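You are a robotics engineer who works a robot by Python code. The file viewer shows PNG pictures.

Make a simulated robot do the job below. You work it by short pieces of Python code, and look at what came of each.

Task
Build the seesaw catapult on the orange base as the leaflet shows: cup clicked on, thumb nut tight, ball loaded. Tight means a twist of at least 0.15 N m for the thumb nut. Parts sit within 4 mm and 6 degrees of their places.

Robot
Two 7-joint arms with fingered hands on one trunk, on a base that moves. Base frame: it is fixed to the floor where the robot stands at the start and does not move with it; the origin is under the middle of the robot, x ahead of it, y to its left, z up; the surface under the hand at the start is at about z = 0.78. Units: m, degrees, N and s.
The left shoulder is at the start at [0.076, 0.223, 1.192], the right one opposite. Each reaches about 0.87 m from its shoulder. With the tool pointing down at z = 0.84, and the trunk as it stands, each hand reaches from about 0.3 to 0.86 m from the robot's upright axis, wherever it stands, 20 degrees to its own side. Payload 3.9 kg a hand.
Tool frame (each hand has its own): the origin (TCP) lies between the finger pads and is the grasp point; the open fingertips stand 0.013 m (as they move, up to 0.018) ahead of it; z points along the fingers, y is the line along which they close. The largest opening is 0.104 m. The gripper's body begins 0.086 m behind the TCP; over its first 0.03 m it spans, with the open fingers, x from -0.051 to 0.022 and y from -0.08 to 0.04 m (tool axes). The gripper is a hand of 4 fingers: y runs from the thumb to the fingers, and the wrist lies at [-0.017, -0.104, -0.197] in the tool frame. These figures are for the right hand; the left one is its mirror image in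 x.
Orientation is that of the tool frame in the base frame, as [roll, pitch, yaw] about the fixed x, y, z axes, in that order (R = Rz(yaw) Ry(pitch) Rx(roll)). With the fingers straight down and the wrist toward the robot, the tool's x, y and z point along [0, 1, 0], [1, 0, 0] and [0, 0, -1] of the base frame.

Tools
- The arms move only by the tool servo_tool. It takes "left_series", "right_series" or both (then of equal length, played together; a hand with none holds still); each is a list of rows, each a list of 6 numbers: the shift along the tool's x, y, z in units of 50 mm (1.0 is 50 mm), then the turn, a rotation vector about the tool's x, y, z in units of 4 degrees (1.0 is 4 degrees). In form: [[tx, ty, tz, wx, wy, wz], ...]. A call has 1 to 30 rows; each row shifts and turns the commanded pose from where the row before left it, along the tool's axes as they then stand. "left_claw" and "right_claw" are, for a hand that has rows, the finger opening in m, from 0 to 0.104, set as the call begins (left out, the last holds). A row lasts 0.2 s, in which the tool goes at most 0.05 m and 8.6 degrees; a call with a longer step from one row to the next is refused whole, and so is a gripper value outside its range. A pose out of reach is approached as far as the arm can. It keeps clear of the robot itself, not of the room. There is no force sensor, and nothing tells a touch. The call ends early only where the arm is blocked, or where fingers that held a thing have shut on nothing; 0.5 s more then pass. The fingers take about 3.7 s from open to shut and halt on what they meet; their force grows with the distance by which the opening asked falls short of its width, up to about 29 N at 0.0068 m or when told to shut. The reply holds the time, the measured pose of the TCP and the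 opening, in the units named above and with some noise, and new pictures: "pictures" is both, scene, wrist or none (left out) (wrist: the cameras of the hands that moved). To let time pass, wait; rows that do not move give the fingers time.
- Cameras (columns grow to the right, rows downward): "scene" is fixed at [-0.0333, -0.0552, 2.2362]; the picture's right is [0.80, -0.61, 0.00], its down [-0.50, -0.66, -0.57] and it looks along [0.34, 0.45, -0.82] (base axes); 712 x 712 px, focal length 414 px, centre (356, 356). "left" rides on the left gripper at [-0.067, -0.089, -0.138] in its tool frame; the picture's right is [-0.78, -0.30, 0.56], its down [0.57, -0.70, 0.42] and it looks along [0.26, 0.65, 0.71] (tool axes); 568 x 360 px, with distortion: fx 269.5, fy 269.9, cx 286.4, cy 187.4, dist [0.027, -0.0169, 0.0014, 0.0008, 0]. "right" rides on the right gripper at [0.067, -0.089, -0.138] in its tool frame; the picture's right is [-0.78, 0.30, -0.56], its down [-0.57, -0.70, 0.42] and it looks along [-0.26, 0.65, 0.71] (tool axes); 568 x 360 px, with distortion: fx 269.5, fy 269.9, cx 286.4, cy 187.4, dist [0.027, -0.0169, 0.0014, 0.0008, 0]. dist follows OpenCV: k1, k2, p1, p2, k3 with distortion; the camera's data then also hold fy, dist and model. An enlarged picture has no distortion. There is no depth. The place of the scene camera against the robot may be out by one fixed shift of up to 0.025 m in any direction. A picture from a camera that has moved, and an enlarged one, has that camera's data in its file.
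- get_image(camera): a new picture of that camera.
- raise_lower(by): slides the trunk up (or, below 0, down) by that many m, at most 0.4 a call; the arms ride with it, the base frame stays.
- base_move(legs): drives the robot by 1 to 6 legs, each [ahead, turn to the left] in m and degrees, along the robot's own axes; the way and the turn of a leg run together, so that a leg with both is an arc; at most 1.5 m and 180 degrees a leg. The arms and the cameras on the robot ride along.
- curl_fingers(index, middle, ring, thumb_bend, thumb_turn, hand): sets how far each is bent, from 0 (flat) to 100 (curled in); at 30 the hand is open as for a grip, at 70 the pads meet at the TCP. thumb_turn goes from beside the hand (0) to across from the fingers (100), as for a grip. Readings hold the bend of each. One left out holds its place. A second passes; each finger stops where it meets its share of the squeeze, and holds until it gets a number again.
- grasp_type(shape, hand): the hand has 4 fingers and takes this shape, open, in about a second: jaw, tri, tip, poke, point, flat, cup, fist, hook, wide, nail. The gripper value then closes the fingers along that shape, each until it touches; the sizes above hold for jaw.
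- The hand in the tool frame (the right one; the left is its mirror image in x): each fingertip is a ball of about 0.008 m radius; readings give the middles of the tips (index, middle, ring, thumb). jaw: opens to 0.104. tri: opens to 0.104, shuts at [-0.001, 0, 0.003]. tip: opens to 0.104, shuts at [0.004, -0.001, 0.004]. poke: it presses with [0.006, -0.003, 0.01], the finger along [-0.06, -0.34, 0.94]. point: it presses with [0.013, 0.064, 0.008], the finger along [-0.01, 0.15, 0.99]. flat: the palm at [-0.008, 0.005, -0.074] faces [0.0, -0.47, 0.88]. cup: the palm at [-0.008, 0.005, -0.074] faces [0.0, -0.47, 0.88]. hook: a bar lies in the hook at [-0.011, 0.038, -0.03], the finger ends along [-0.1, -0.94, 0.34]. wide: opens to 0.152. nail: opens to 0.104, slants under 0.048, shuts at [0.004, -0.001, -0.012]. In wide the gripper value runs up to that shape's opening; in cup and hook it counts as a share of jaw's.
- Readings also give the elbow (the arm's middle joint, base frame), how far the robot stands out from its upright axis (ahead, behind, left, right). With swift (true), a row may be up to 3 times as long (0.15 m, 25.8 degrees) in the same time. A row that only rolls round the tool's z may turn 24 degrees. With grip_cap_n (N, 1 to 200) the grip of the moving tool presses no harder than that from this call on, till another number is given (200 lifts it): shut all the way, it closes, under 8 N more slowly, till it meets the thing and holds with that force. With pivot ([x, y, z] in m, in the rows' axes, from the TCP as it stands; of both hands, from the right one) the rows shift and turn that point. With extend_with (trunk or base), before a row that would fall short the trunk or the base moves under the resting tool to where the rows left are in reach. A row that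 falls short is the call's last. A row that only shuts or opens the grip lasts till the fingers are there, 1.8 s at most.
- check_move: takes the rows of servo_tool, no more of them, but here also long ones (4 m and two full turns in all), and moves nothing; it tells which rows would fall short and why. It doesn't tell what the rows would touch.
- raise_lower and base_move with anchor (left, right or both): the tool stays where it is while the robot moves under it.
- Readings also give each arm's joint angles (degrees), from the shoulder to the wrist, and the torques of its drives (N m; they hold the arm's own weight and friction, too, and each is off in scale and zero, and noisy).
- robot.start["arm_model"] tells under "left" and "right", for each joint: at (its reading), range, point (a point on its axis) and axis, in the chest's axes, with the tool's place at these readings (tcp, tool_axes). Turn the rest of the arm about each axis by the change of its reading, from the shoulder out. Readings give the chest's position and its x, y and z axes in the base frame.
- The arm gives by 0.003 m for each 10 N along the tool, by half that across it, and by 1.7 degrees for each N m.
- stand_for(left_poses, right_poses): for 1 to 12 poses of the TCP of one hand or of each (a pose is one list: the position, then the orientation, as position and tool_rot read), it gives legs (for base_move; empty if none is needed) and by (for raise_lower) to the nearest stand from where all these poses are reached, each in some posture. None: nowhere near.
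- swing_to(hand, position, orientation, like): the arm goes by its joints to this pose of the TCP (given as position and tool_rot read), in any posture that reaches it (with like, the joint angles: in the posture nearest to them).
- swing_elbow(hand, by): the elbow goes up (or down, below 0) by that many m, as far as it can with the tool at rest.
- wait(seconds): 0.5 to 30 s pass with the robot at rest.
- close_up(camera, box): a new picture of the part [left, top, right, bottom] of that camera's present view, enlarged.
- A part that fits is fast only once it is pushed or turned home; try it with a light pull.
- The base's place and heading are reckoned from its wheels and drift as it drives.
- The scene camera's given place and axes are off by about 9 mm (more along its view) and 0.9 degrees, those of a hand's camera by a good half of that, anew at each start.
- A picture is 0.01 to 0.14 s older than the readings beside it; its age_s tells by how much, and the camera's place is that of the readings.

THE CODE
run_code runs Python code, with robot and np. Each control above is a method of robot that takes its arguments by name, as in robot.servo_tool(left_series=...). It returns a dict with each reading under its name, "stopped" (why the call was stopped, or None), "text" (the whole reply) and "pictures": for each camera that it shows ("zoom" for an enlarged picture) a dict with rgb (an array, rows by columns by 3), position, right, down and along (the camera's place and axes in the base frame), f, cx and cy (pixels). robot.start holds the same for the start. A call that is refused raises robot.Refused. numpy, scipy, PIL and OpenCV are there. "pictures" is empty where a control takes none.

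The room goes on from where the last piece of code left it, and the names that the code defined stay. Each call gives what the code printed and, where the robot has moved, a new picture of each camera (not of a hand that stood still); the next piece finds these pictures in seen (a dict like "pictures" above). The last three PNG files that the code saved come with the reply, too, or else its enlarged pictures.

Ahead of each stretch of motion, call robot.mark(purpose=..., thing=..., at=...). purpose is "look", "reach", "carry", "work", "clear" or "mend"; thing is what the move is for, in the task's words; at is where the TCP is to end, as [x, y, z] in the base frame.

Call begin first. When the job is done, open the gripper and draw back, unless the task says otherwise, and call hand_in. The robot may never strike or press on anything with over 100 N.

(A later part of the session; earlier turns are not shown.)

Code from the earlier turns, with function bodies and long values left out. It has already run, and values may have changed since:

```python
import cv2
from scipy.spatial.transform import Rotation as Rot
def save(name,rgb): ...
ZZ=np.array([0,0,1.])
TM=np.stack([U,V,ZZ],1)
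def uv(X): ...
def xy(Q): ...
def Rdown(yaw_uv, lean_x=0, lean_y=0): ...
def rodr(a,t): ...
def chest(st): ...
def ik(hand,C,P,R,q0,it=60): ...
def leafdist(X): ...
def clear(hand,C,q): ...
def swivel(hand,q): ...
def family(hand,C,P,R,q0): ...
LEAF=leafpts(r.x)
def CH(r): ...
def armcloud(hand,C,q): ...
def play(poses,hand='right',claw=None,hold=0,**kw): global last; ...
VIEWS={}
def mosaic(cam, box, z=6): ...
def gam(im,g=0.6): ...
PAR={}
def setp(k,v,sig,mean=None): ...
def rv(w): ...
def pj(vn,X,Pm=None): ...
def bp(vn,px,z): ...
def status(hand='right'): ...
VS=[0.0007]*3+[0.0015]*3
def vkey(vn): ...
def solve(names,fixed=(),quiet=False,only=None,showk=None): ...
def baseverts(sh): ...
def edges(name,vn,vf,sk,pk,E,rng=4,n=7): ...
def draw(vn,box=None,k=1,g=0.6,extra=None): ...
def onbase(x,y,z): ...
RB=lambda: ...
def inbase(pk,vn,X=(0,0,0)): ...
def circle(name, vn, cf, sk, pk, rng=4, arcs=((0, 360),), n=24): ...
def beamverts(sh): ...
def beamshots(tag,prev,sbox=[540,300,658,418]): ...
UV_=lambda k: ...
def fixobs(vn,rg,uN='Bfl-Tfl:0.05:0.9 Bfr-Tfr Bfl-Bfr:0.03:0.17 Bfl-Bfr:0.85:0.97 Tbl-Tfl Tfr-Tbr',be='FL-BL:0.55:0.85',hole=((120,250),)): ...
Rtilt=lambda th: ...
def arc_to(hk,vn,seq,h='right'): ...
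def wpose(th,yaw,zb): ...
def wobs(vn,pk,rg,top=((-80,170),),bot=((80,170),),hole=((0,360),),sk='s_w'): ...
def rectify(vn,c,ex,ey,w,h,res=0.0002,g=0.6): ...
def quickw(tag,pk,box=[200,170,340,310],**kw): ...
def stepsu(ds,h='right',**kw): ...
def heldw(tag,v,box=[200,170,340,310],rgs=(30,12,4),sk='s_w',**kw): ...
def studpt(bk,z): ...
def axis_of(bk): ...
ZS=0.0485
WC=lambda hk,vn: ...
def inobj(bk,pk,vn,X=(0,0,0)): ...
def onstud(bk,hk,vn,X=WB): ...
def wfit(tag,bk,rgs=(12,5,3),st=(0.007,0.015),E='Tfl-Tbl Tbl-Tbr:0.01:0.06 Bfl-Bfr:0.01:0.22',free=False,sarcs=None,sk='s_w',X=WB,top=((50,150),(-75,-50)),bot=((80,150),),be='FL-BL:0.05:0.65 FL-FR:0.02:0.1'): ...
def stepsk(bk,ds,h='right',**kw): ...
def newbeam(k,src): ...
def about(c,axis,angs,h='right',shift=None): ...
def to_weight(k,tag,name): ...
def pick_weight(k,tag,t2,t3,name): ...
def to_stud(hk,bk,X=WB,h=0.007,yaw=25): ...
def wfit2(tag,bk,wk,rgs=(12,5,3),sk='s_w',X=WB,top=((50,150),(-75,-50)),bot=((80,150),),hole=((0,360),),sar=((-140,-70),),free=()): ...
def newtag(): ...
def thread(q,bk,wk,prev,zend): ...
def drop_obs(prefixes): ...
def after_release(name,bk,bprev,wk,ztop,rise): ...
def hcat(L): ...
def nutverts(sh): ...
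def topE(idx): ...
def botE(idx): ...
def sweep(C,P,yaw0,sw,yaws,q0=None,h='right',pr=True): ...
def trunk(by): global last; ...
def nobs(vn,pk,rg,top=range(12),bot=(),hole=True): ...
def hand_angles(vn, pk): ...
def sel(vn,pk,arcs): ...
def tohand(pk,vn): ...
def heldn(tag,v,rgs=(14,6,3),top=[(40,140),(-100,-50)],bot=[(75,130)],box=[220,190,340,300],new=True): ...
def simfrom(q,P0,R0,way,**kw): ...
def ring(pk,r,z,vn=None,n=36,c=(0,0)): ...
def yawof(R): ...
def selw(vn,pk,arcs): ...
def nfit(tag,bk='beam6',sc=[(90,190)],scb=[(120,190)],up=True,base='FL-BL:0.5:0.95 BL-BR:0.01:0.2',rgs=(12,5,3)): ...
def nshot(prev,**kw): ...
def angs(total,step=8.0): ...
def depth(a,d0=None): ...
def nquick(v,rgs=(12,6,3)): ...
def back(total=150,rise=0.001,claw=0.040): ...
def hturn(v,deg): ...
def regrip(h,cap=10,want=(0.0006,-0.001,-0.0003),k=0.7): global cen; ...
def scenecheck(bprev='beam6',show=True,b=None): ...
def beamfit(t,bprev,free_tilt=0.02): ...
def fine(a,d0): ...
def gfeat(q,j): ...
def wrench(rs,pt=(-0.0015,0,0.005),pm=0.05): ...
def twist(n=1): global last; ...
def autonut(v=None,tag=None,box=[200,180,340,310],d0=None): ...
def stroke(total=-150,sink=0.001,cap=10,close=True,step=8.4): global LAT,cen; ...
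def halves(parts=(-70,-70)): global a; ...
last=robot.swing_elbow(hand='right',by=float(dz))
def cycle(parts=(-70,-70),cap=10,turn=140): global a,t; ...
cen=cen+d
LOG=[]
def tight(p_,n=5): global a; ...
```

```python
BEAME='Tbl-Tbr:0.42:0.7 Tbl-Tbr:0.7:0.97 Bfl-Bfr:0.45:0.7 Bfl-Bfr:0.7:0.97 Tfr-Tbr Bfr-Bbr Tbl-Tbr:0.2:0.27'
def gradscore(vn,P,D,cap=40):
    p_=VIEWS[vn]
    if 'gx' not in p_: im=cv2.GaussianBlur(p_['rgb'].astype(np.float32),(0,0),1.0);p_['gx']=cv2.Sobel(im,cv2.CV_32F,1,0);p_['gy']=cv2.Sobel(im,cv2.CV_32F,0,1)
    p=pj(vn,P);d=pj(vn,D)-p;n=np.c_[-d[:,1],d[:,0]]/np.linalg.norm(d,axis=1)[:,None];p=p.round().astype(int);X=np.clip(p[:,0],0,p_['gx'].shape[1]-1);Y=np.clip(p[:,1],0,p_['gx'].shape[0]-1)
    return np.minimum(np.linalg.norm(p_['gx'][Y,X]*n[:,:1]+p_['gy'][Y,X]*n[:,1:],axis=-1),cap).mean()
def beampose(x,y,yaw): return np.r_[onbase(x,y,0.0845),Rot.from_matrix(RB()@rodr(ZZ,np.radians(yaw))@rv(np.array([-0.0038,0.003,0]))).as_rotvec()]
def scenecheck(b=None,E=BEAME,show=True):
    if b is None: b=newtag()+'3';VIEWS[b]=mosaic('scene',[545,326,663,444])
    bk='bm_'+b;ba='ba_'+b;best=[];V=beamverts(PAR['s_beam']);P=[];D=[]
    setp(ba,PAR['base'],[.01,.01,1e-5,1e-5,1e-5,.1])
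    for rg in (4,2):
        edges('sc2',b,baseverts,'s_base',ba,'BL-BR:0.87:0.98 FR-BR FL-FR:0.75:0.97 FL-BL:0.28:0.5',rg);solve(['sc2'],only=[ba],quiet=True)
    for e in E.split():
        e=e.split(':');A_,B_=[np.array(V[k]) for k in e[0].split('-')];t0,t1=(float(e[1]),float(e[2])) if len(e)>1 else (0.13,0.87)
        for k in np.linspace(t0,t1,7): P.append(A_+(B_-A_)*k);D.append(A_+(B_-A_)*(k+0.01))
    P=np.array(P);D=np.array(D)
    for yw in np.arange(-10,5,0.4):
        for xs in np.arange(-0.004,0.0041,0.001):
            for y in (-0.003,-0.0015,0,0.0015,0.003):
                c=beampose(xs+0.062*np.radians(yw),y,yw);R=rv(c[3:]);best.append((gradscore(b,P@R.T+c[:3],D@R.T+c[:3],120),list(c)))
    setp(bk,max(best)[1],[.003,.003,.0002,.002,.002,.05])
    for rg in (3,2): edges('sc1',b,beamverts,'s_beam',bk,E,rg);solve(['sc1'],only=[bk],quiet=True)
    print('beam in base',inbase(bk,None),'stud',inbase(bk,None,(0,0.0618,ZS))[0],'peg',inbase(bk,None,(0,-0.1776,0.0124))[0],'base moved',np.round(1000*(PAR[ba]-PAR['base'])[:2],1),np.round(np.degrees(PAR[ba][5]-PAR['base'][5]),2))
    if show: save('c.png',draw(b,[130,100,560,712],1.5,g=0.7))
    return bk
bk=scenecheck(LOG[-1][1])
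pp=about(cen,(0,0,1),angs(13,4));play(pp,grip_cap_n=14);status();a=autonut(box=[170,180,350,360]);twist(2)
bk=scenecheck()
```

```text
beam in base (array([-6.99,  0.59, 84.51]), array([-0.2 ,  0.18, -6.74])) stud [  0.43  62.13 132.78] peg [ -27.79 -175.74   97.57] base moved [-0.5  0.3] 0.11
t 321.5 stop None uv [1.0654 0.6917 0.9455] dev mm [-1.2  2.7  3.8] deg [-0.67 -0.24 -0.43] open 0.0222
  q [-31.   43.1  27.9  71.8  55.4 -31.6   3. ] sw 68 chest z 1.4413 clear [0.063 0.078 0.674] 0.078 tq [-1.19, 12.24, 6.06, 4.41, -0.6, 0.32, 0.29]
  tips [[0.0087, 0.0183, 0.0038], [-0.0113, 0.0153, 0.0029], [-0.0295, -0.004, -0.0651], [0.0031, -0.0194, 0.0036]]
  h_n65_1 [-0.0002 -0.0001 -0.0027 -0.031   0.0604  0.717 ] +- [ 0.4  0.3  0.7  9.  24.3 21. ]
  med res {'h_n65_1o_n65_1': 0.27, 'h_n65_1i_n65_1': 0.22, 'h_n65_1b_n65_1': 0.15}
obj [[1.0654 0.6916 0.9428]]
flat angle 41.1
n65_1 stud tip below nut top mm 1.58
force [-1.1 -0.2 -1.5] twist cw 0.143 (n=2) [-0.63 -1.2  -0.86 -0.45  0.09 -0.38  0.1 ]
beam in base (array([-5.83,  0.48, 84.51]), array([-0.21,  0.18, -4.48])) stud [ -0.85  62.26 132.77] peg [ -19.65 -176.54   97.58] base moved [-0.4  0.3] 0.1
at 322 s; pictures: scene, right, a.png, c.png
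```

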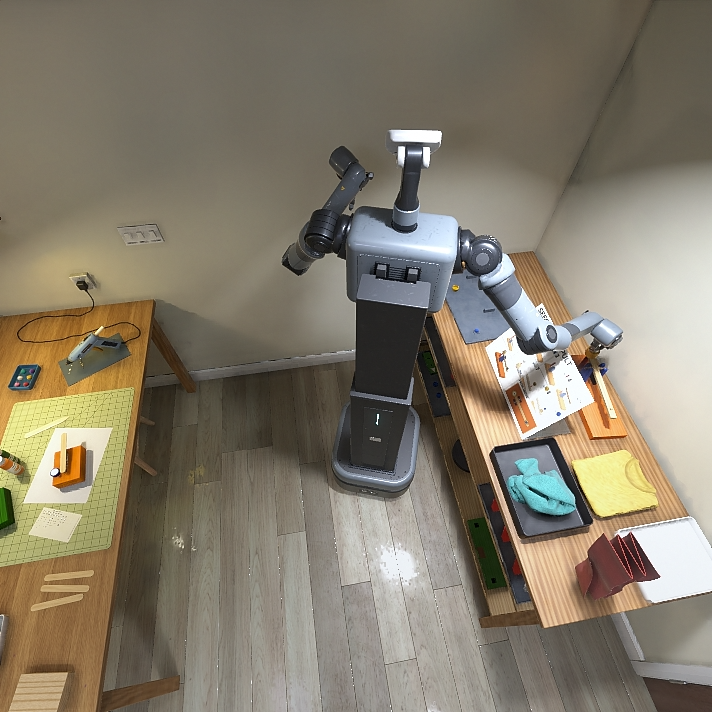

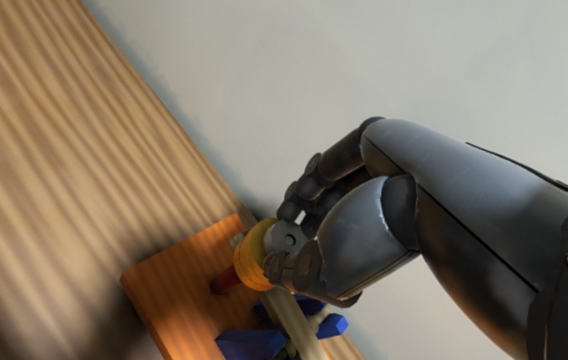

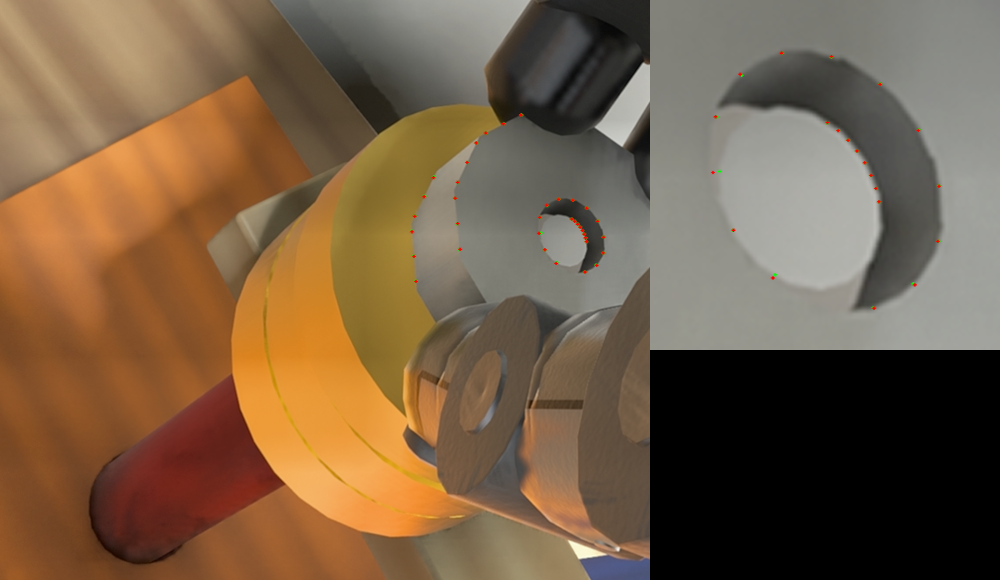

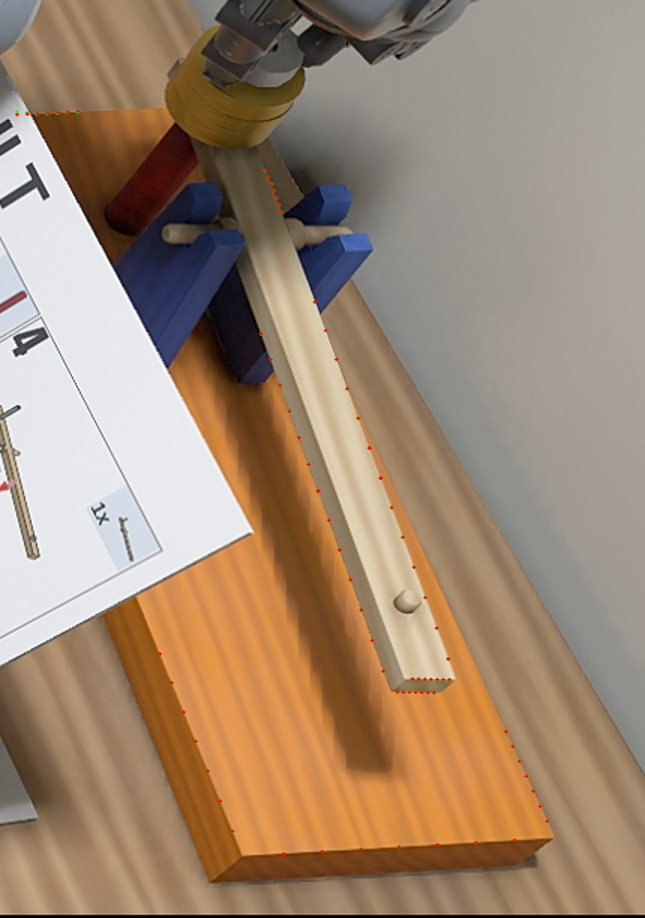

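```python
for it in range(3):
    yw=inbase(bk,None)[1][2];st_=inbase(bk,None,(0,0.0618,ZS))[0]
    if abs(yw)<0.5 and abs(st_[0])<1: break
    lat=RB()@np.array([-st_[0],62-st_[1],0])/1000;A=angs(float(np.clip(-yw*(1.25 if it==0 else 1.0),-6,6)),3)
    play(about(cen,(0,0,1),A,shift=[lat*x/A[-1] for x in A]));cen=cen+lat;status();twist(1);bk=scenecheck()
a=autonut(box=[170,180,350,360]);save('b.png',gam(VIEWS[a]['rgb'][150:],0.75))
```

```text
t 322.8 stop None uv [1.0648 0.6916 0.9464] dev mm [-2.5  3.1  4.6] deg [-0.31 -0.03 -0.24] open 0.0224
  q [-31.   46.1  27.3  69.2  66.9 -31.8  -9.3] sw 72 chest z 1.4413 clear [0.064 0.074 0.681] 0.095 tq [-0.14, 13.48, 5.78, 3.84, -0.52, 0.49, 0.13]
  tips [[0.0087, 0.0183, 0.0038], [-0.0112, 0.0171, 0.0028], [-0.0295, -0.004, -0.0651], [0.0019, -0.0201, 0.0022]]
force [ 0.7  0.5 -3.2] twist cw -0.042 (n=1) [ 0.11 -0.45 -1.25 -0.62  0.11 -0.23 -0.05]
beam in base (array([-1.78, -1.47, 84.5 ]), array([-0.2 ,  0.17, -1.02])) stud [ -0.53  60.49 132.78] peg [  -4.9  -179.     97.53] base moved [-0.7  0.3] 0.16
t 323.4 stop None uv [1.0663 0.6931 0.9466] dev mm [-1.7  3.1  4.9] deg [-0.5  -0.02 -0.  ] open 0.0224
  q [-30.8  46.3  27.3  68.7  68.2 -32.  -11. ] sw 72 chest z 1.4413 clear [0.064 0.074 0.682] 0.097 tq [0.14, 13.48, 5.57, 3.92, -0.46, 0.39, 0.13]
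  tips [[0.0087, 0.0183, 0.0038], [-0.0112, 0.0171, 0.0028], [-0.0295, -0.004, -0.0651], [0.0019, -0.0201, 0.0022]]
force [ 0.2  0.8 -3.2] twist cw -0.065 (n=1) [ 0.38 -0.52 -1.43 -0.53  0.15 -0.33 -0.05]
beam in base (array([-0.04, -0.71, 84.5 ]), array([-0.21,  0.17,  0.09])) stud [  0.01  61.26 132.78] peg [   0.27 -178.27   97.55] base moved [-0.6  0.3] 0.14
  h_n69_1 [-0.0002 -0.0008 -0.0028 -0.0167  0.0478  0.7203] +- [ 0.4  0.3  0.6  8.3 22.4 20.5]
  med res {'h_n69_1o_n69_1': 0.17, 'h_n69_1i_n69_1': 0.36, 'h_n69_1b_n69_1': 0.24}
obj [[1.0666 0.6925 0.9438]]
flat angle 41.3
n69_1 stud tip below nut top mm 1.58
at 323 s; pictures: scene, right, c.png, a.png, b.png
```

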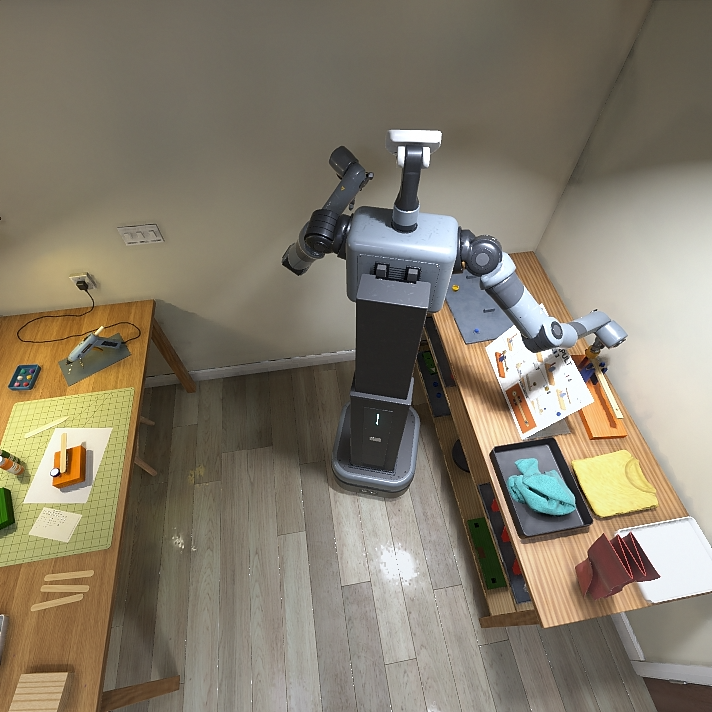

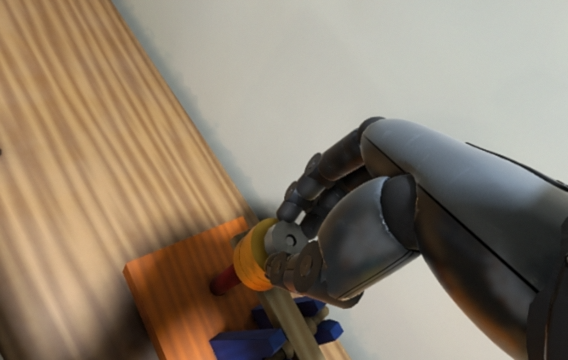

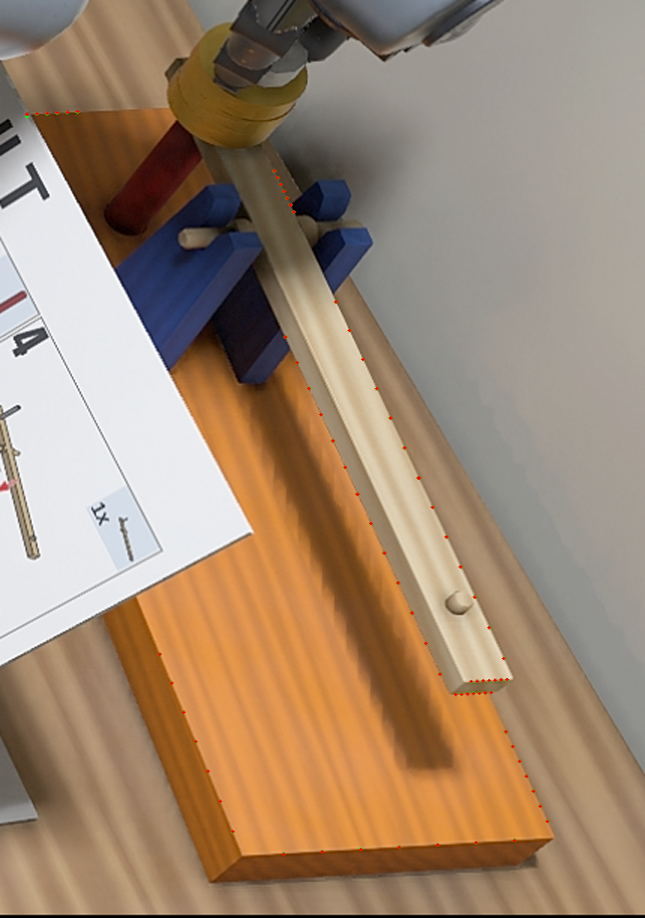

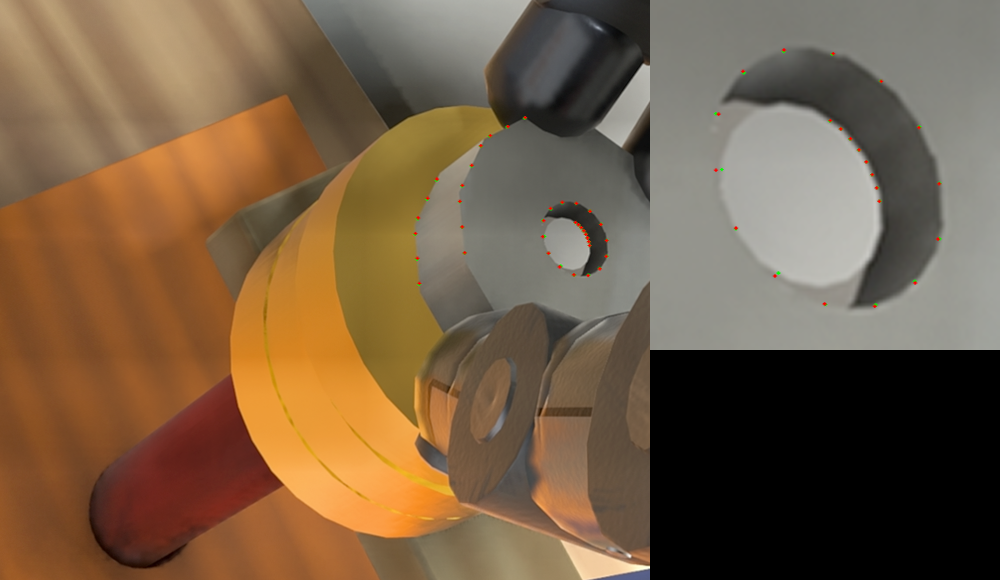

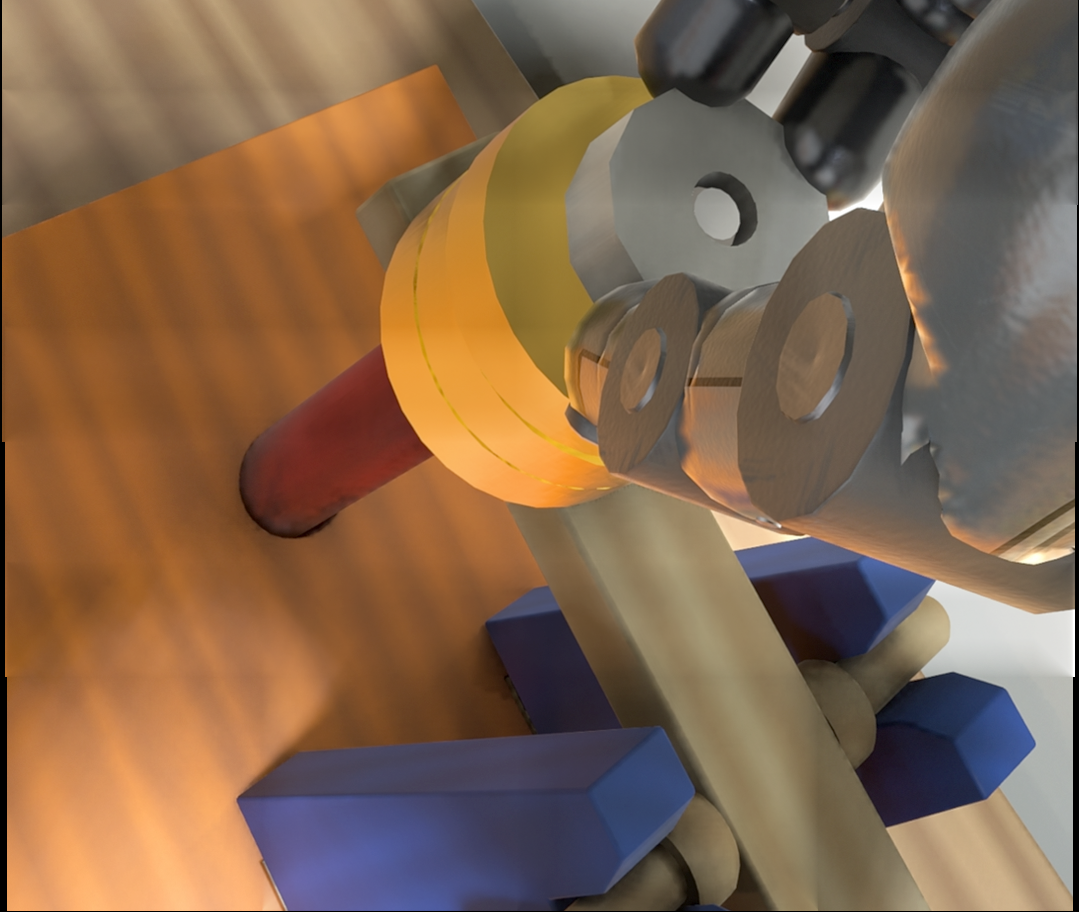

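```python
drop_obs(['n%d_'%i for i in range(9,70)])
VIEWS['cupS']=mosaic('scene',[420,240,538,358])
rimo=lambda sh:((0,0,0),sh[0]);rimi=lambda sh:((0,0,0),sh[1]);cfloor=lambda sh:((0,0,-sh[3]),sh[1])
Q=np.array([bp('Z4',p,0.803) for p in [(275,31),(133,140),(325,290),(457,175)]]);print(Q)
setp('s_c',[0.015,0.0135,0.012,0.008],[.003,.003,.005,.005]);setp('cup',np.r_[bp('Z4',(295,160),0.803),0,0,0],[.02,.02,.01,.002,.002,1e-4])
L=[];ex=np.vstack([ring('cup',0.015,0),ring('cup',0.0135,0)])
save('a.png',np.vstack([hcat([draw(v_,g=0.8,extra=ex) for v_ in vs]) for vs in (('Z4','Zb4'),('V4','X4'))]))
for vn in ['K2','cupS']:
    p=pj(vn,PAR['cup'][None,:3])[0].astype(int);w=int(VIEWS[vn]['f']*0.014);L.append(draw(vn,[p[0]-w,p[1]-w,p[0]+w,p[1]+w],250/w,g=0.7,extra=ex))
save('b.png',hcat(L))
```

```text
[[0.7055 1.215  0.803 ]
 [0.687  1.2088 0.803 ]
 [0.6937 1.1872 0.803 ]
 [0.7127 1.1928 0.803 ]]
at 323 s; pictures: a.png, b.png
```

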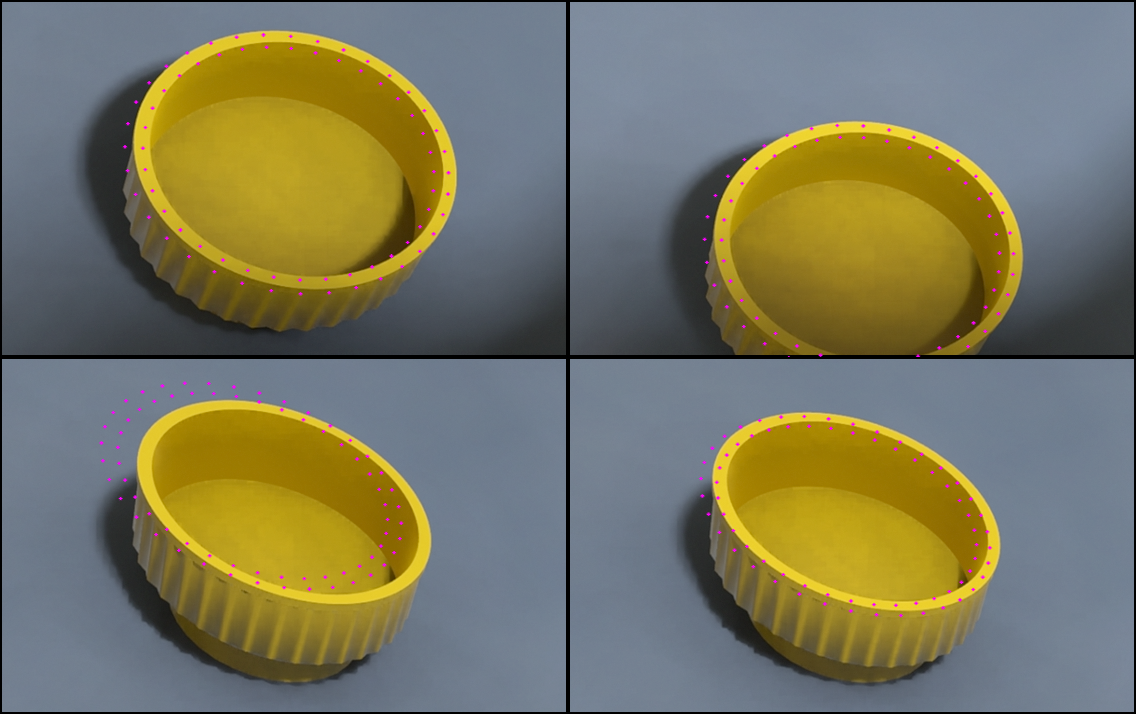

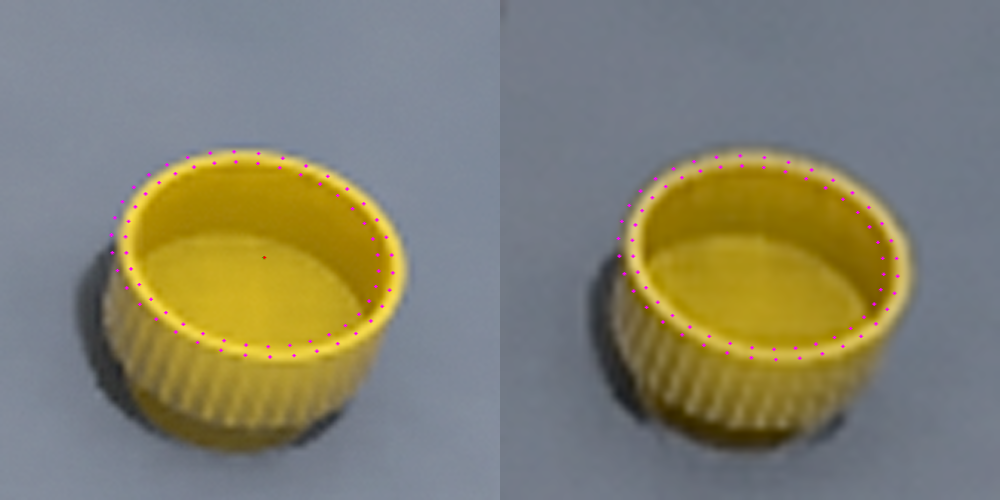

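```python
def cupobs(vn,pk,rg,oa=((0,360),),ia=((0,360),)):
    N=[pk+'o_'+vn,pk+'i_'+vn];circle(N[0],vn,rimo,'s_c',pk,rg,arcs=oa,n=36);circle(N[1],vn,rimi,'s_c',pk,rg,arcs=ia,n=36);return N
PAR['cup'][:3]=bp('Z4',(305,157),0.803)
for rg in (6,4,3):
    N=cupobs('Z4','cup',rg)+cupobs('X4','cup',rg)+cupobs('K2','cup',1.2)+cupobs('cupS','cup',1)
    solve(N,only=['cup','s_c',vkey('Z4'),vkey('X4')],quiet=rg>3)
ims=[]
for rf,hf in ((0.011,0.020),(0.0115,0.021),(0.012,0.020),(0.011,0.022)):
    ims.append(draw('X4',[100,30,480,350],1.5,g=0.7,extra=np.vstack([ring('cup',rf,-hf),ring('cup',0.0155,-0.012),ring('cup',0.0135,-0.010)])))
save('a.png',np.vstack([hcat(ims[:2]),hcat(ims[2:])]))
# posture search for pressing along the arc
AX=onbase(0,0,0.0845);EX=RB()[:,0]
def arcpose(th,yaw,zb=0.028,y=-0.1776):
    Rr=rodr(EX,np.radians(th));return AX+Rr@RB()@np.array([0,y,zb]),TM@Rr@TM.T@Rdown(yaw)
def evalarc(st,yaw,sws=(0,30,60),pr=True):
    C=chest(st);P,R=arcpose(0,yaw);F=[q for q in family('right',C,xy(P),R,[-15,30,40,65,10,-50,20-yaw]) if q[5]<0];out=[]
    for sw in sws:
        if not F: break
        q=min(F,key=lambda q:abs(swivel('right',q)-sw));q0=q.copy();m=np.ones(3);em=0;j4=200
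        for th in np.linspace(0,23,8):
            P,R=arcpose(th,yaw);q,e=ik('right',C,xy(P),R,q);m=np.minimum(m,np.r_[clear('right',C,q)[:2],leafdist(armcloud('right',C,q)).min()]);em=max(em,e);j4=min(j4,q[3])
        if em<1e-3 and j4>33:
            out.append((min(m),st,yaw,round(swivel('right',q0)),np.round(m,3),np.round(q0),np.round(q)))
    return out
print(uv(CH(last)[0]),np.round(uv(LEAF),3))
res=[]
for z in (1.28,1.33,1.38):
    for yaw in (-90,-75,-60,-45,-30,0):
        res+=evalarc((*uv(CH(last)[0])[:2],z,69.9),yaw)
for r_ in sorted(res,key=lambda r:-r[0])[:8]: print(r_[1][2],r_[2:])
```

```text
cup [ 0.7007  1.2017  0.8018 -0.0003 -0.0001  0.    ] +- [0.3 0.5 0.5 1.7 1.7 0.1]
  s_c [0.0152 0.0137 0.012  0.008 ] +- [0. 0. 5. 5.]
  v_r117.9 [-0.0005 -0.0005 -0.0001 -0.0001  0.0004  0.    ] +- [0.3 0.4 0.5 1.3 1.3 1.4]
  v_r131.6 [-0.0001  0.0006  0.      0.0007  0.0001  0.0002] +- [0.3 0.4 0.4 1.4 1.4 1.5]
  med res {'cupo_Z4': 0.2, 'cupi_Z4': 0.2, 'cupo_X4': 0.26, 'cupi_X4': 0.06, 'cupo_K2': 0.15, 'cupi_K2': 0.1, 'cupo_cupS': 0.22, 'cupi_cupS': 0.3}
[0.266  0.7583 1.4413] [[0.88  0.856 1.042]
 [0.874 0.437 1.042]
 [0.723 0.439 0.783]
 [0.729 0.858 0.783]]
1.33 (-75, 2, array([0.018, 0.087, 0.023]), array([ -3.,  35.,  78.,  56., -24., -75.,  68.]), array([ -5.,  45.,  89.,  34.,  -3., -64.,  59.]))
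1.33 (-75, 29, array([0.014, 0.087, 0.017]), array([-18.,  38.,  59.,  60.,  -2., -79.,  81.]), array([-15.,  43.,  68.,  40.,  18., -65.,  68.]))
1.33 (-75, 58, array([0.014, 0.087, 0.018]), array([-33.,  45.,  42.,  65.,  20., -78.,  95.]), array([-26.,  46.,  48.,  45.,  39., -62.,  78.]))
1.38 (-45, 58, array([0.012, 0.111, 0.016]), array([-35.,  37.,  43.,  65.,  18., -54.,  69.]), array([-25.,  44.,  47.,  35.,  55., -38.,  38.]))
1.28 (-90, 58, array([0.012, 0.06 , 0.018]), array([-33.,  51.,  43.,  64.,  25., -91., 105.]), array([-27.,  51.,  50.,  47.,  40., -77.,  91.]))
1.33 (-60, 1, array([0.01 , 0.113, 0.013]), array([ -4.,  31.,  82.,  63., -20., -68.,  51.]), array([ -6.,  40.,  92.,  43.,   3., -61.,  41.]))
1.28 (-90, 4, array([0.009, 0.06 , 0.013]), array([ -3.,  42.,  75.,  54., -24., -88.,  80.]), array([ -4.,  49.,  87.,  36.,  -6., -78.,  73.]))
1.28 (-90, 30, array([0.008, 0.06 , 0.012]), array([-18.,  44.,  58.,  59.,   1., -92.,  92.]), array([-15.,  48.,  67.,  42.,  17., -80.,  82.]))
at 323 s; pictures: a.png
```

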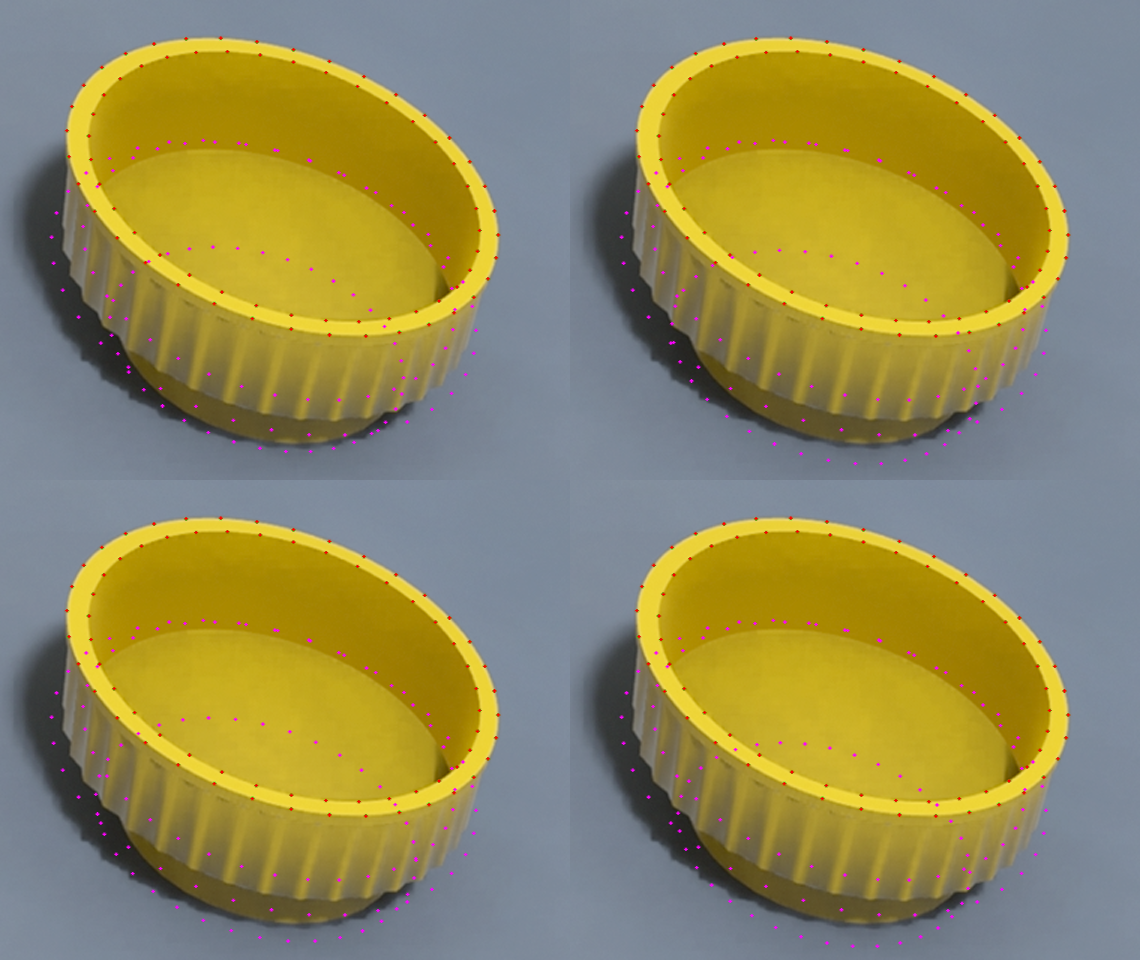

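```python
def drive(legs,st=None):
    u,v,h=st or (0.266,0.7583,69.9);mx=0
    for s,t_ in legs:
        for k in range(40):
            h+=t_/80;u+=s/40*np.cos(np.radians(h));v+=s/40*np.sin(np.radians(h));h+=t_/80
            c,s_=abs(np.cos(np.radians(h))),abs(np.sin(np.radians(h)));mx=max(mx,u+c*0.155+s_*0.12+0.08)
    return u,v,h,mx
def evalpt(st,P,yaws,sws=(30,60)):
    C=chest(st);out=[]
    for yaw in yaws:
        F=[q for q in family('right',C,xy(np.array(P)),Rdown(yaw),[20,20,-20,60,0,-50,110-yaw]) if q[5]<0]
        for sw in sws:
            if F:
                q=min(F,key=lambda q:abs(swivel('right',q)-sw))
                if q[3]>33: out.append((round(min(clear('right',C,q)[0],leafdist(armcloud('right',C,q)).min()),3),yaw,sw,list(np.round(q))))
    return max(out) if out else None
print(last['stands out'])
for legs in ([[-0.2,0]],[[-0.3,0]],[[-0.4,0]],[[-0.3,20]],[[-0.45,20]],[[-0.55,25]],[[-0.1,30],[-0.1,-30]],[[-0.17,35],[-0.17,-35]],[[-0.23,30],[-0.23,-30]]):
    u,v,h,mx=drive(legs);res=[]
    for z in (1.2,1.28,1.35,1.44):
        for yaw in (-75,-50,-25,0,25): res+=evalarc((u,v,z,h),yaw,sws=(10,45))
    print(legs,np.round([u,v,h,mx],3))
    for r_ in sorted(res,key=lambda r:-r[0])[:2]: print('    ',r_[1][2],r_[2:])
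    if res: print('     ball',evalpt(sorted(res,key=lambda r:-r[0])[0][1],(0.715,0.945,0.80),(30,60,90)))
```

```text
[0.539, 0.241, 0.43, 0.834]
[[-0.2, 0]] [ 0.197  0.57  69.9    0.51 ]
     1.28 (25, 44, array([0.022, 0.1  , 0.026]), array([-25.,  45.,  54.,  73.,  54., -60., -13.]), array([-15.,  47.,  64.,  45.,  80., -56., -43.]))
     1.35 (-75, 48, array([0.013, 0.087, 0.017]), array([ -4.,  55.,  17.,  46.,  19., -82., 106.]), array([ -2.,  52.,  26.,  33.,  34., -62.,  95.]))
     ball (np.float64(0.046), 90, 60, [np.float64(0.0), np.float64(51.0), np.float64(-22.0), np.float64(96.0), np.float64(48.0), np.float64(-41.0), np.float64(-1.0)])
[[-0.3, 0]] [ 0.163  0.477 69.9    0.509]
     1.28 (25, 47, array([0.027, 0.1  , 0.03 ]), array([-16.,  53.,  40.,  67.,  51., -56.,  -3.]), array([ -7.,  50.,  51.,  43.,  79., -48., -35.]))
     1.28 (25, 15, array([0.021, 0.1  , 0.026]), array([ -0.,  43.,  57.,  64.,  32., -66., -16.]), array([  2.,  46.,  69.,  41.,  58., -56., -40.]))
     ball (np.float64(0.046), 90, 60, [np.float64(22.0), np.float64(44.0), np.float64(-29.0), np.float64(73.0), np.float64(56.0), np.float64(-41.0), np.float64(-9.0)])
[[-0.4, 0]] [ 0.129  0.383 69.9    0.509]
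     1.2 (25, 40, array([0.019, 0.1  , 0.024]), array([ -0.,  61.,  32.,  61.,  47., -63.,   4.]), array([  0.,  52.,  44.,  52.,  65., -49., -15.]))
     1.2 (25, 7, array([0.015, 0.1  , 0.019]), array([ 15.,  51.,  48.,  58.,  25., -71.,  -9.]), array([ 13.,  46.,  63.,  49.,  44., -58., -24.]))
     ball (np.float64(0.046), 60, 60, [np.float64(41.0), np.float64(42.0), np.float64(-43.0), np.float64(61.0), np.float64(38.0), np.float64(-47.0), np.float64(38.0)])
[[-0.3, 20]] [ 0.214  0.464 89.9    0.508]
     1.28 (25, 50, array([0.024, 0.1  , 0.029]), array([-41.,  34.,  66.,  78.,  54., -57.,  -6.]), array([-32.,  34.,  76.,  56.,  81., -51., -35.]))
     1.2 (25, 48, array([0.015, 0.1  , 0.02 ]), array([-43.,  37.,  73.,  85.,  55., -67.,  -3.]), array([-35.,  31.,  81.,  71.,  74., -58., -22.]))
     ball (np.float64(0.046), 90, 60, [np.float64(-11.0), np.float64(49.0), np.float64(-4.0), np.float64(92.0), np.float64(47.0), np.float64(-41.0), np.float64(2.0)])
[[-0.45, 20]] [ 0.187  0.318 89.9    0.507]
     1.28 (25, 7, array([0.019, 0.1  , 0.023]), array([ -5.,  37.,  74.,  70.,  21., -68., -10.]), array([ -5.,  35.,  86.,  57.,  46., -55., -28.]))
     1.28 (25, 48, array([0.015, 0.1  , 0.025]), array([-29.,  45.,  52.,  73.,  44., -56.,  11.]), array([-24.,  39.,  60.,  60.,  70., -40., -15.]))
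     ball (np.float64(0.046), 60, 60, [np.float64(23.0), np.float64(45.0), np.float64(-27.0), np.float64(58.0), np.float64(27.0), np.float64(-41.0), np.float64(45.0)])
[[-0.55, 25]] [ 0.194  0.217 94.9    0.506]
     1.28 (25, 13, array([0.021, 0.1  , 0.026]), array([ -6.,  40.,  66.,  67.,  20., -64.,   2.]), array([ -6.,  35.,  77.,  58.,  45., -47., -16.]))
     1.2 (25, 13, array([0.016, 0.1  , 0.019]), array([ -7.,  44.,  68.,  73.,  21., -75.,   3.]), array([ -6.,  34.,  80.,  71.,  38., -58.,  -8.]))
     ball None
[[-0.1, 30], [-0.1, -30]] [ 0.248  0.561 69.9    0.51 ]
     1.35 (25, 46, array([0.029, 0.1  , 0.036]), array([-28.,  34.,  50.,  81.,  50., -53., -11.]), array([-18.,  36.,  61.,  51.,  84., -51., -47.]))
     1.28 (25, 45, array([0.02 , 0.1  , 0.024]), array([-30.,  35.,  56.,  89.,  50., -63.,  -8.]), array([-24.,  32.,  64.,  70.,  76., -55., -32.]))
     ball (np.float64(0.046), 90, 60, [np.float64(2.0), np.float64(43.0), np.float64(-31.0), np.float64(89.0), np.float64(36.0), np.float64(-33.0), np.float64(6.0)])
[[-0.17, 35], [-0.17, -35]] [ 0.251  0.424 69.9    0.509]
     1.35 (25, 5, array([0.022, 0.1  , 0.026]), array([  1.,  20.,  59.,  84.,  18., -66., -15.]), array([  0.,  21.,  69.,  68.,  50., -54., -35.]))
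     1.35 (25, 44, array([0.017, 0.1  , 0.027]), array([-21.,  35.,  36.,  86.,  34., -54.,  10.]), array([-18.,  32.,  41.,  69.,  71., -36., -20.]))
     ball (np.float64(0.046), 90, 60, [np.float64(31.0), np.float64(34.0), np.float64(-48.0), np.float64(59.0), np.float64(48.0), np.float64(-29.0), np.float64(6.0)])
[[-0.23, 30], [-0.23, -30]] [ 0.226  0.305 69.9    0.509]
     1.28 (25, 7, array([0.019, 0.1  , 0.022]), array([  9.,  27.,  45.,  82.,  12., -71.,   1.]), array([  6.,  22.,  56.,  75.,  36., -52., -13.]))
     1.35 (25, 15, array([0.018, 0.1  , 0.028]), array([  5.,  29.,  39.,  73.,  16., -59.,   5.]), array([  3.,  27.,  46.,  61.,  48., -38., -16.]))
     ball None
at 323 s; pictures: none, as the robot has not moved
```

```python
for legs in ([[-0.2,0]],[[-0.3,0]],[[-0.4,0]],[[-0.3,20]],[[-0.45,20]],[[-0.55,25]],[[-0.1,30],[-0.1,-30]],[[-0.17,35],[-0.17,-35]],[[-0.23,35],[-0.23,-35]]):
    u,v,h,mx=drive(legs);res=[]
    for z in (1.12,1.2,1.28,1.35,1.44):
        for yaw in (45,60,75): res+=evalarc((u,v,z,h),yaw,sws=(20,55,90))
    print(legs,np.round([u,v,h,mx],3))
    for r_ in sorted(res,key=lambda r:-r[0])[:3]: print('    ',r_[1][2],r_[2:])
```

```text
[[-0.2, 0]] [ 0.197  0.57  69.9    0.51 ]
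     1.12 (45, 60, array([0.032, 0.097, 0.041]), array([-40.,  63.,  64.,  71.,  83., -73., -29.]), array([-29.,  55.,  68.,  56.,  95., -72., -47.]))
     1.12 (45, 91, array([0.032, 0.097, 0.055]), array([-62.,  72.,  60.,  70., 106., -59., -30.]), array([-41.,  62.,  56.,  54., 117., -62., -50.]))
     1.2 (45, 52, array([0.032, 0.097, 0.044]), array([-31.,  57.,  59.,  69.,  75., -71., -34.]), array([-19.,  56.,  67.,  41.,  91., -71., -60.]))
[[-0.3, 0]] [ 0.163  0.477 69.9    0.509]
     1.12 (60, 56, array([0.051, 0.095, 0.06 ]), array([-18.,  75.,  48.,  53.,  86., -78., -44.]), array([ -9.,  68.,  56.,  35.,  95., -76., -64.]))
     1.12 (60, 20, array([0.037, 0.096, 0.042]), array([  0.,  68.,  59.,  52.,  60., -89., -48.]), array([  2.,  65.,  71.,  34.,  72., -83., -65.]))
     1.12 (45, 55, array([0.032, 0.097, 0.047]), array([-24.,  70.,  52.,  66.,  76., -72., -22.]), array([-17.,  58.,  59.,  57.,  88., -66., -40.]))
[[-0.4, 0]] [ 0.129  0.383 69.9    0.509]
     1.12 (45, 88, array([0.032, 0.097, 0.062]), array([-11.,  88.,  15.,  53.,  98., -57., -19.]), array([-10.,  72.,  29.,  46., 108., -51., -39.]))
     1.12 (45, 17, array([0.032, 0.097, 0.041]), array([ 15.,  66.,  44.,  51.,  48., -79., -27.]), array([ 11.,  57.,  61.,  46.,  61., -70., -41.]))
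     1.12 (45, 52, array([0.032, 0.097, 0.053]), array([ -0.,  76.,  30.,  53.,  72., -69., -20.]), array([ -1.,  63.,  45.,  47.,  84., -60., -37.]))
[[-0.3, 20]] [ 0.214  0.464 89.9    0.508]
     1.12 (60, 75, array([0.051, 0.095, 0.066]), array([-64.,  54.,  75.,  67., 100., -72., -44.]), array([-48.,  49.,  79.,  50., 110., -74., -63.]))
     1.12 (60, 53, array([0.05 , 0.095, 0.053]), array([-51.,  52.,  83.,  67.,  85., -82., -43.]), array([-40.,  48.,  88.,  51.,  95., -80., -61.]))
     1.12 (45, 54, array([0.032, 0.097, 0.042]), array([-52.,  46.,  81.,  78.,  77., -76., -24.]), array([-41.,  39.,  86.,  66.,  89., -71., -41.]))
[[-0.45, 20]] [ 0.187  0.318 89.9    0.507]
     1.12 (75, 55, array([0.078, 0.094, 0.082]), array([-36.,  70.,  67.,  51.,  88., -82., -51.]), array([-27.,  61.,  74.,  40.,  96., -78., -71.]))
     1.12 (75, 91, array([0.078, 0.094, 0.098]), array([-54.,  77.,  58.,  49., 114., -71., -54.]), array([-37.,  66.,  59.,  37., 120., -71., -74.]))
     1.12 (75, 19, array([0.056, 0.094, 0.06 ]), array([-17.,  67.,  78.,  50.,  62., -93., -55.]), array([-14.,  60.,  90.,  39.,  72., -86., -72.]))
[[-0.55, 25]] [ 0.194  0.217 94.9    0.506]
     1.12 (75, 51, array([0.078, 0.094, 0.092]), array([-31.,  71.,  64.,  51.,  83., -79., -45.]), array([-24.,  58.,  73.,  47.,  92., -72., -64.]))
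     1.12 (75, 88, array([0.078, 0.094, 0.106]), array([-49.,  79.,  55.,  49., 109., -68., -47.]), array([-36.,  64.,  59.,  45., 116., -63., -67.]))
     1.12 (75, 15, array([0.068, 0.095, 0.072]), array([-12.,  68.,  75.,  49.,  57., -90., -50.]), array([-10.,  57.,  89.,  46.,  67., -82., -66.]))
[[-0.1, 30], [-0.1, -30]] [ 0.248  0.561 69.9    0.51 ]
     1.12 (75, 89, array([0.074, 0.094, 0.078]), array([-60.,  71.,  63.,  68., 117., -76., -61.]), array([-40.,  63.,  57.,  50., 125., -81., -79.]))
     1.12 (75, 57, array([0.054, 0.094, 0.058]), array([-39.,  63.,  68.,  70.,  94., -90., -57.]), array([-28.,  56.,  71.,  53., 103., -90., -74.]))
     1.2 (60, 51, array([0.051, 0.095, 0.056]), array([-34.,  50.,  64.,  78.,  80., -79., -45.]), array([-24.,  47.,  70.,  56.,  94., -79., -67.]))
[[-0.17, 35], [-0.17, -35]] [ 0.251  0.424 69.9    0.509]
     1.12 (75, 86, array([0.078, 0.094, 0.107]), array([-51.,  75.,  55.,  81., 109., -67., -43.]), array([-37.,  59.,  50.,  74., 119., -64., -63.]))
     1.12 (75, 57, array([0.078, 0.094, 0.088]), array([-29.,  64.,  56.,  83.,  89., -83., -40.]), array([-23.,  49.,  60.,  76.,  98., -77., -58.]))
     1.2 (75, 50, array([0.078, 0.094, 0.089]), array([-22.,  55.,  51.,  81.,  80., -81., -46.]), array([-16.,  45.,  58.,  66.,  92., -77., -69.]))
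[[-0.23, 35], [-0.23, -35]] [ 0.245  0.306 69.9    0.508]
     1.12 (75, 90, array([0.078, 0.094, 0.112]), array([-35.,  86.,  36.,  80., 108., -60., -32.]), array([-27.,  65.,  36.,  78., 115., -52., -53.]))
     1.2 (75, 22, array([0.078, 0.094, 0.082]), array([  5.,  47.,  46.,  78.,  56., -89., -42.]), array([  4.,  37.,  58.,  70.,  70., -78., -62.]))
     1.28 (75, 23, array([0.078, 0.094, 0.094]), array([  4.,  43.,  43.,  72.,  56., -80., -48.]), array([  6.,  38.,  55.,  54.,  74., -71., -75.]))
at 323 s; pictures: none, as the robot has not moved
```

```python
LEGS=[[-0.19,35],[-0.19,-35]];u,v,h,mx=drive(LEGS);print(u,v,h,mx)
for z in (1.24,1.28,1.32):
    for r_ in evalarc((u,v,z,h),75,sws=(20,50,80)): print(z,r_[2:])
    for yw in (30,45,60,90): print('   ball',yw,evalpt((u,v,z,h),(0.715,0.945,0.80),(yw,)))
print(PAR['scene'],PAR['right'],VS)
VIEWS['S0']=dict(robot.get_image(camera='scene')['pictures']['scene'],cam='scene')
for px,z in (((580,575),0.78),((610,600),0.78),((600,537),0.95),((640,535),0.95),((555,440),0.8),((635,452),0.79)): print(px,bp('S0',px,z))
p=robot.close_up(camera='scene',box=[300,380,620,700])
```

```text
0.2490286707412033 0.38456230857061435 69.9 0.5087478539851429
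1.24 (75, 18, array([0.064, 0.095, 0.068]), array([ -0.,  42.,  56.,  77.,  55., -91., -52.]), array([  2.,  38.,  68.,  61.,  70., -83., -74.]))
1.24 (75, 49, array([0.078, 0.094, 0.098]), array([-17.,  53.,  43.,  78.,  77., -76., -45.]), array([-10.,  44.,  52.,  62.,  91., -72., -72.]))
1.24 (75, 80, array([0.078, 0.094, 0.116]), array([-31.,  68.,  33.,  78.,  98., -60., -45.]), array([-19.,  53.,  39.,  60., 110., -62., -74.]))
   ball 30 (np.float64(0.044), 30, 60, [np.float64(43.0), np.float64(34.0), np.float64(-59.0), np.float64(68.0), np.float64(19.0), np.float64(-69.0), np.float64(91.0)])
   ball 45 (np.float64(0.045), 45, 60, [np.float64(40.0), np.float64(38.0), np.float64(-56.0), np.float64(72.0), np.float64(19.0), np.float64(-60.0), np.float64(77.0)])
   ball 60 (np.float64(0.046), 60, 60, [np.float64(37.0), np.float64(40.0), np.float64(-53.0), np.float64(74.0), np.float64(24.0), np.float64(-51.0), np.float64(60.0)])
   ball 90 (np.float64(0.046), 90, 60, [np.float64(34.0), np.float64(38.0), np.float64(-40.0), np.float64(71.0), np.float64(46.0), np.float64(-44.0), np.float64(8.0)])
1.28 (75, 19, array([0.072, 0.094, 0.077]), array([ -0.,  41.,  54.,  73.,  55., -86., -56.]), array([  3.,  40.,  66.,  51.,  72., -80., -81.]))
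1.28 (75, 50, array([0.078, 0.094, 0.102]), array([-16.,  52.,  40.,  75.,  76., -72., -49.]), array([ -7.,  45.,  50.,  51.,  92., -71., -79.]))
1.28 (75, 81, array([0.078, 0.094, 0.119]), array([-28.,  67.,  27.,  74.,  99., -57., -48.]), array([-13.,  52.,  36.,  50., 112., -63., -82.]))
   ball 30 (np.float64(0.044), 30, 60, [np.float64(43.0), np.float64(30.0), np.float64(-62.0), np.float64(60.0), np.float64(18.0), np.float64(-63.0), np.float64(93.0)])
   ball 45 (np.float64(0.045), 45, 60, [np.float64(40.0), np.float64(34.0), np.float64(-59.0), np.float64(64.0), np.float64(17.0), np.float64(-54.0), np.float64(79.0)])
   ball 60 (np.float64(0.046), 60, 60, [np.float64(37.0), np.float64(37.0), np.float64(-56.0), np.float64(66.0), np.float64(22.0), np.float64(-45.0), np.float64(62.0)])
   ball 90 (np.float64(0.046), 90, 60, [np.float64(35.0), np.float64(35.0), np.float64(-44.0), np.float64(64.0), np.float64(48.0), np.float64(-38.0), np.float64(6.0)])
   ball 30 (np.float64(0.044), 30, 60, [np.float64(43.0), np.float64(25.0), np.float64(-65.0), np.float64(49.0), np.float64(17.0), np.float64(-56.0), np.float64(95.0)])
   ball 45 (np.float64(0.045), 45, 60, [np.float64(40.0), np.float64(29.0), np.float64(-63.0), np.float64(54.0), np.float64(16.0), np.float64(-48.0), np.float64(81.0)])
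   ball 60 (np.float64(0.046), 60, 60, [np.float64(38.0), np.float64(32.0), np.float64(-60.0), np.float64(56.0), np.float64(20.0), np.float64(-39.0), np.float64(64.0)])
   ball 90 (np.float64(0.046), 90, 60, [np.float64(38.0), np.float64(31.0), np.float64(-48.0), np.float64(54.0), np.float64(52.0), np.float64(-32.0), np.float64(3.0)])
[ 0.009  -0.0036  0.0217 -0.0068  0.0106  0.0057] [-0.0016  0.0017 -0.0026  0.0017 -0.0032  0.0153] [0.0007, 0.0007, 0.0007, 0.0015, 0.0015, 0.0015]
(580, 575) [ 0.7271 -0.0115  0.78  ]
(610, 600) [ 0.7851 -0.0892  0.78  ]
(600, 537) [0.7442 0.0649 0.95  ]
(640, 535) [0.8606 0.0507 0.95  ]
(555, 440) [0.8318 0.4132 0.8   ]
(635, 452) [1.1039 0.3251 0.79  ]
at 323 s; pictures: 1960_zoom.png
```

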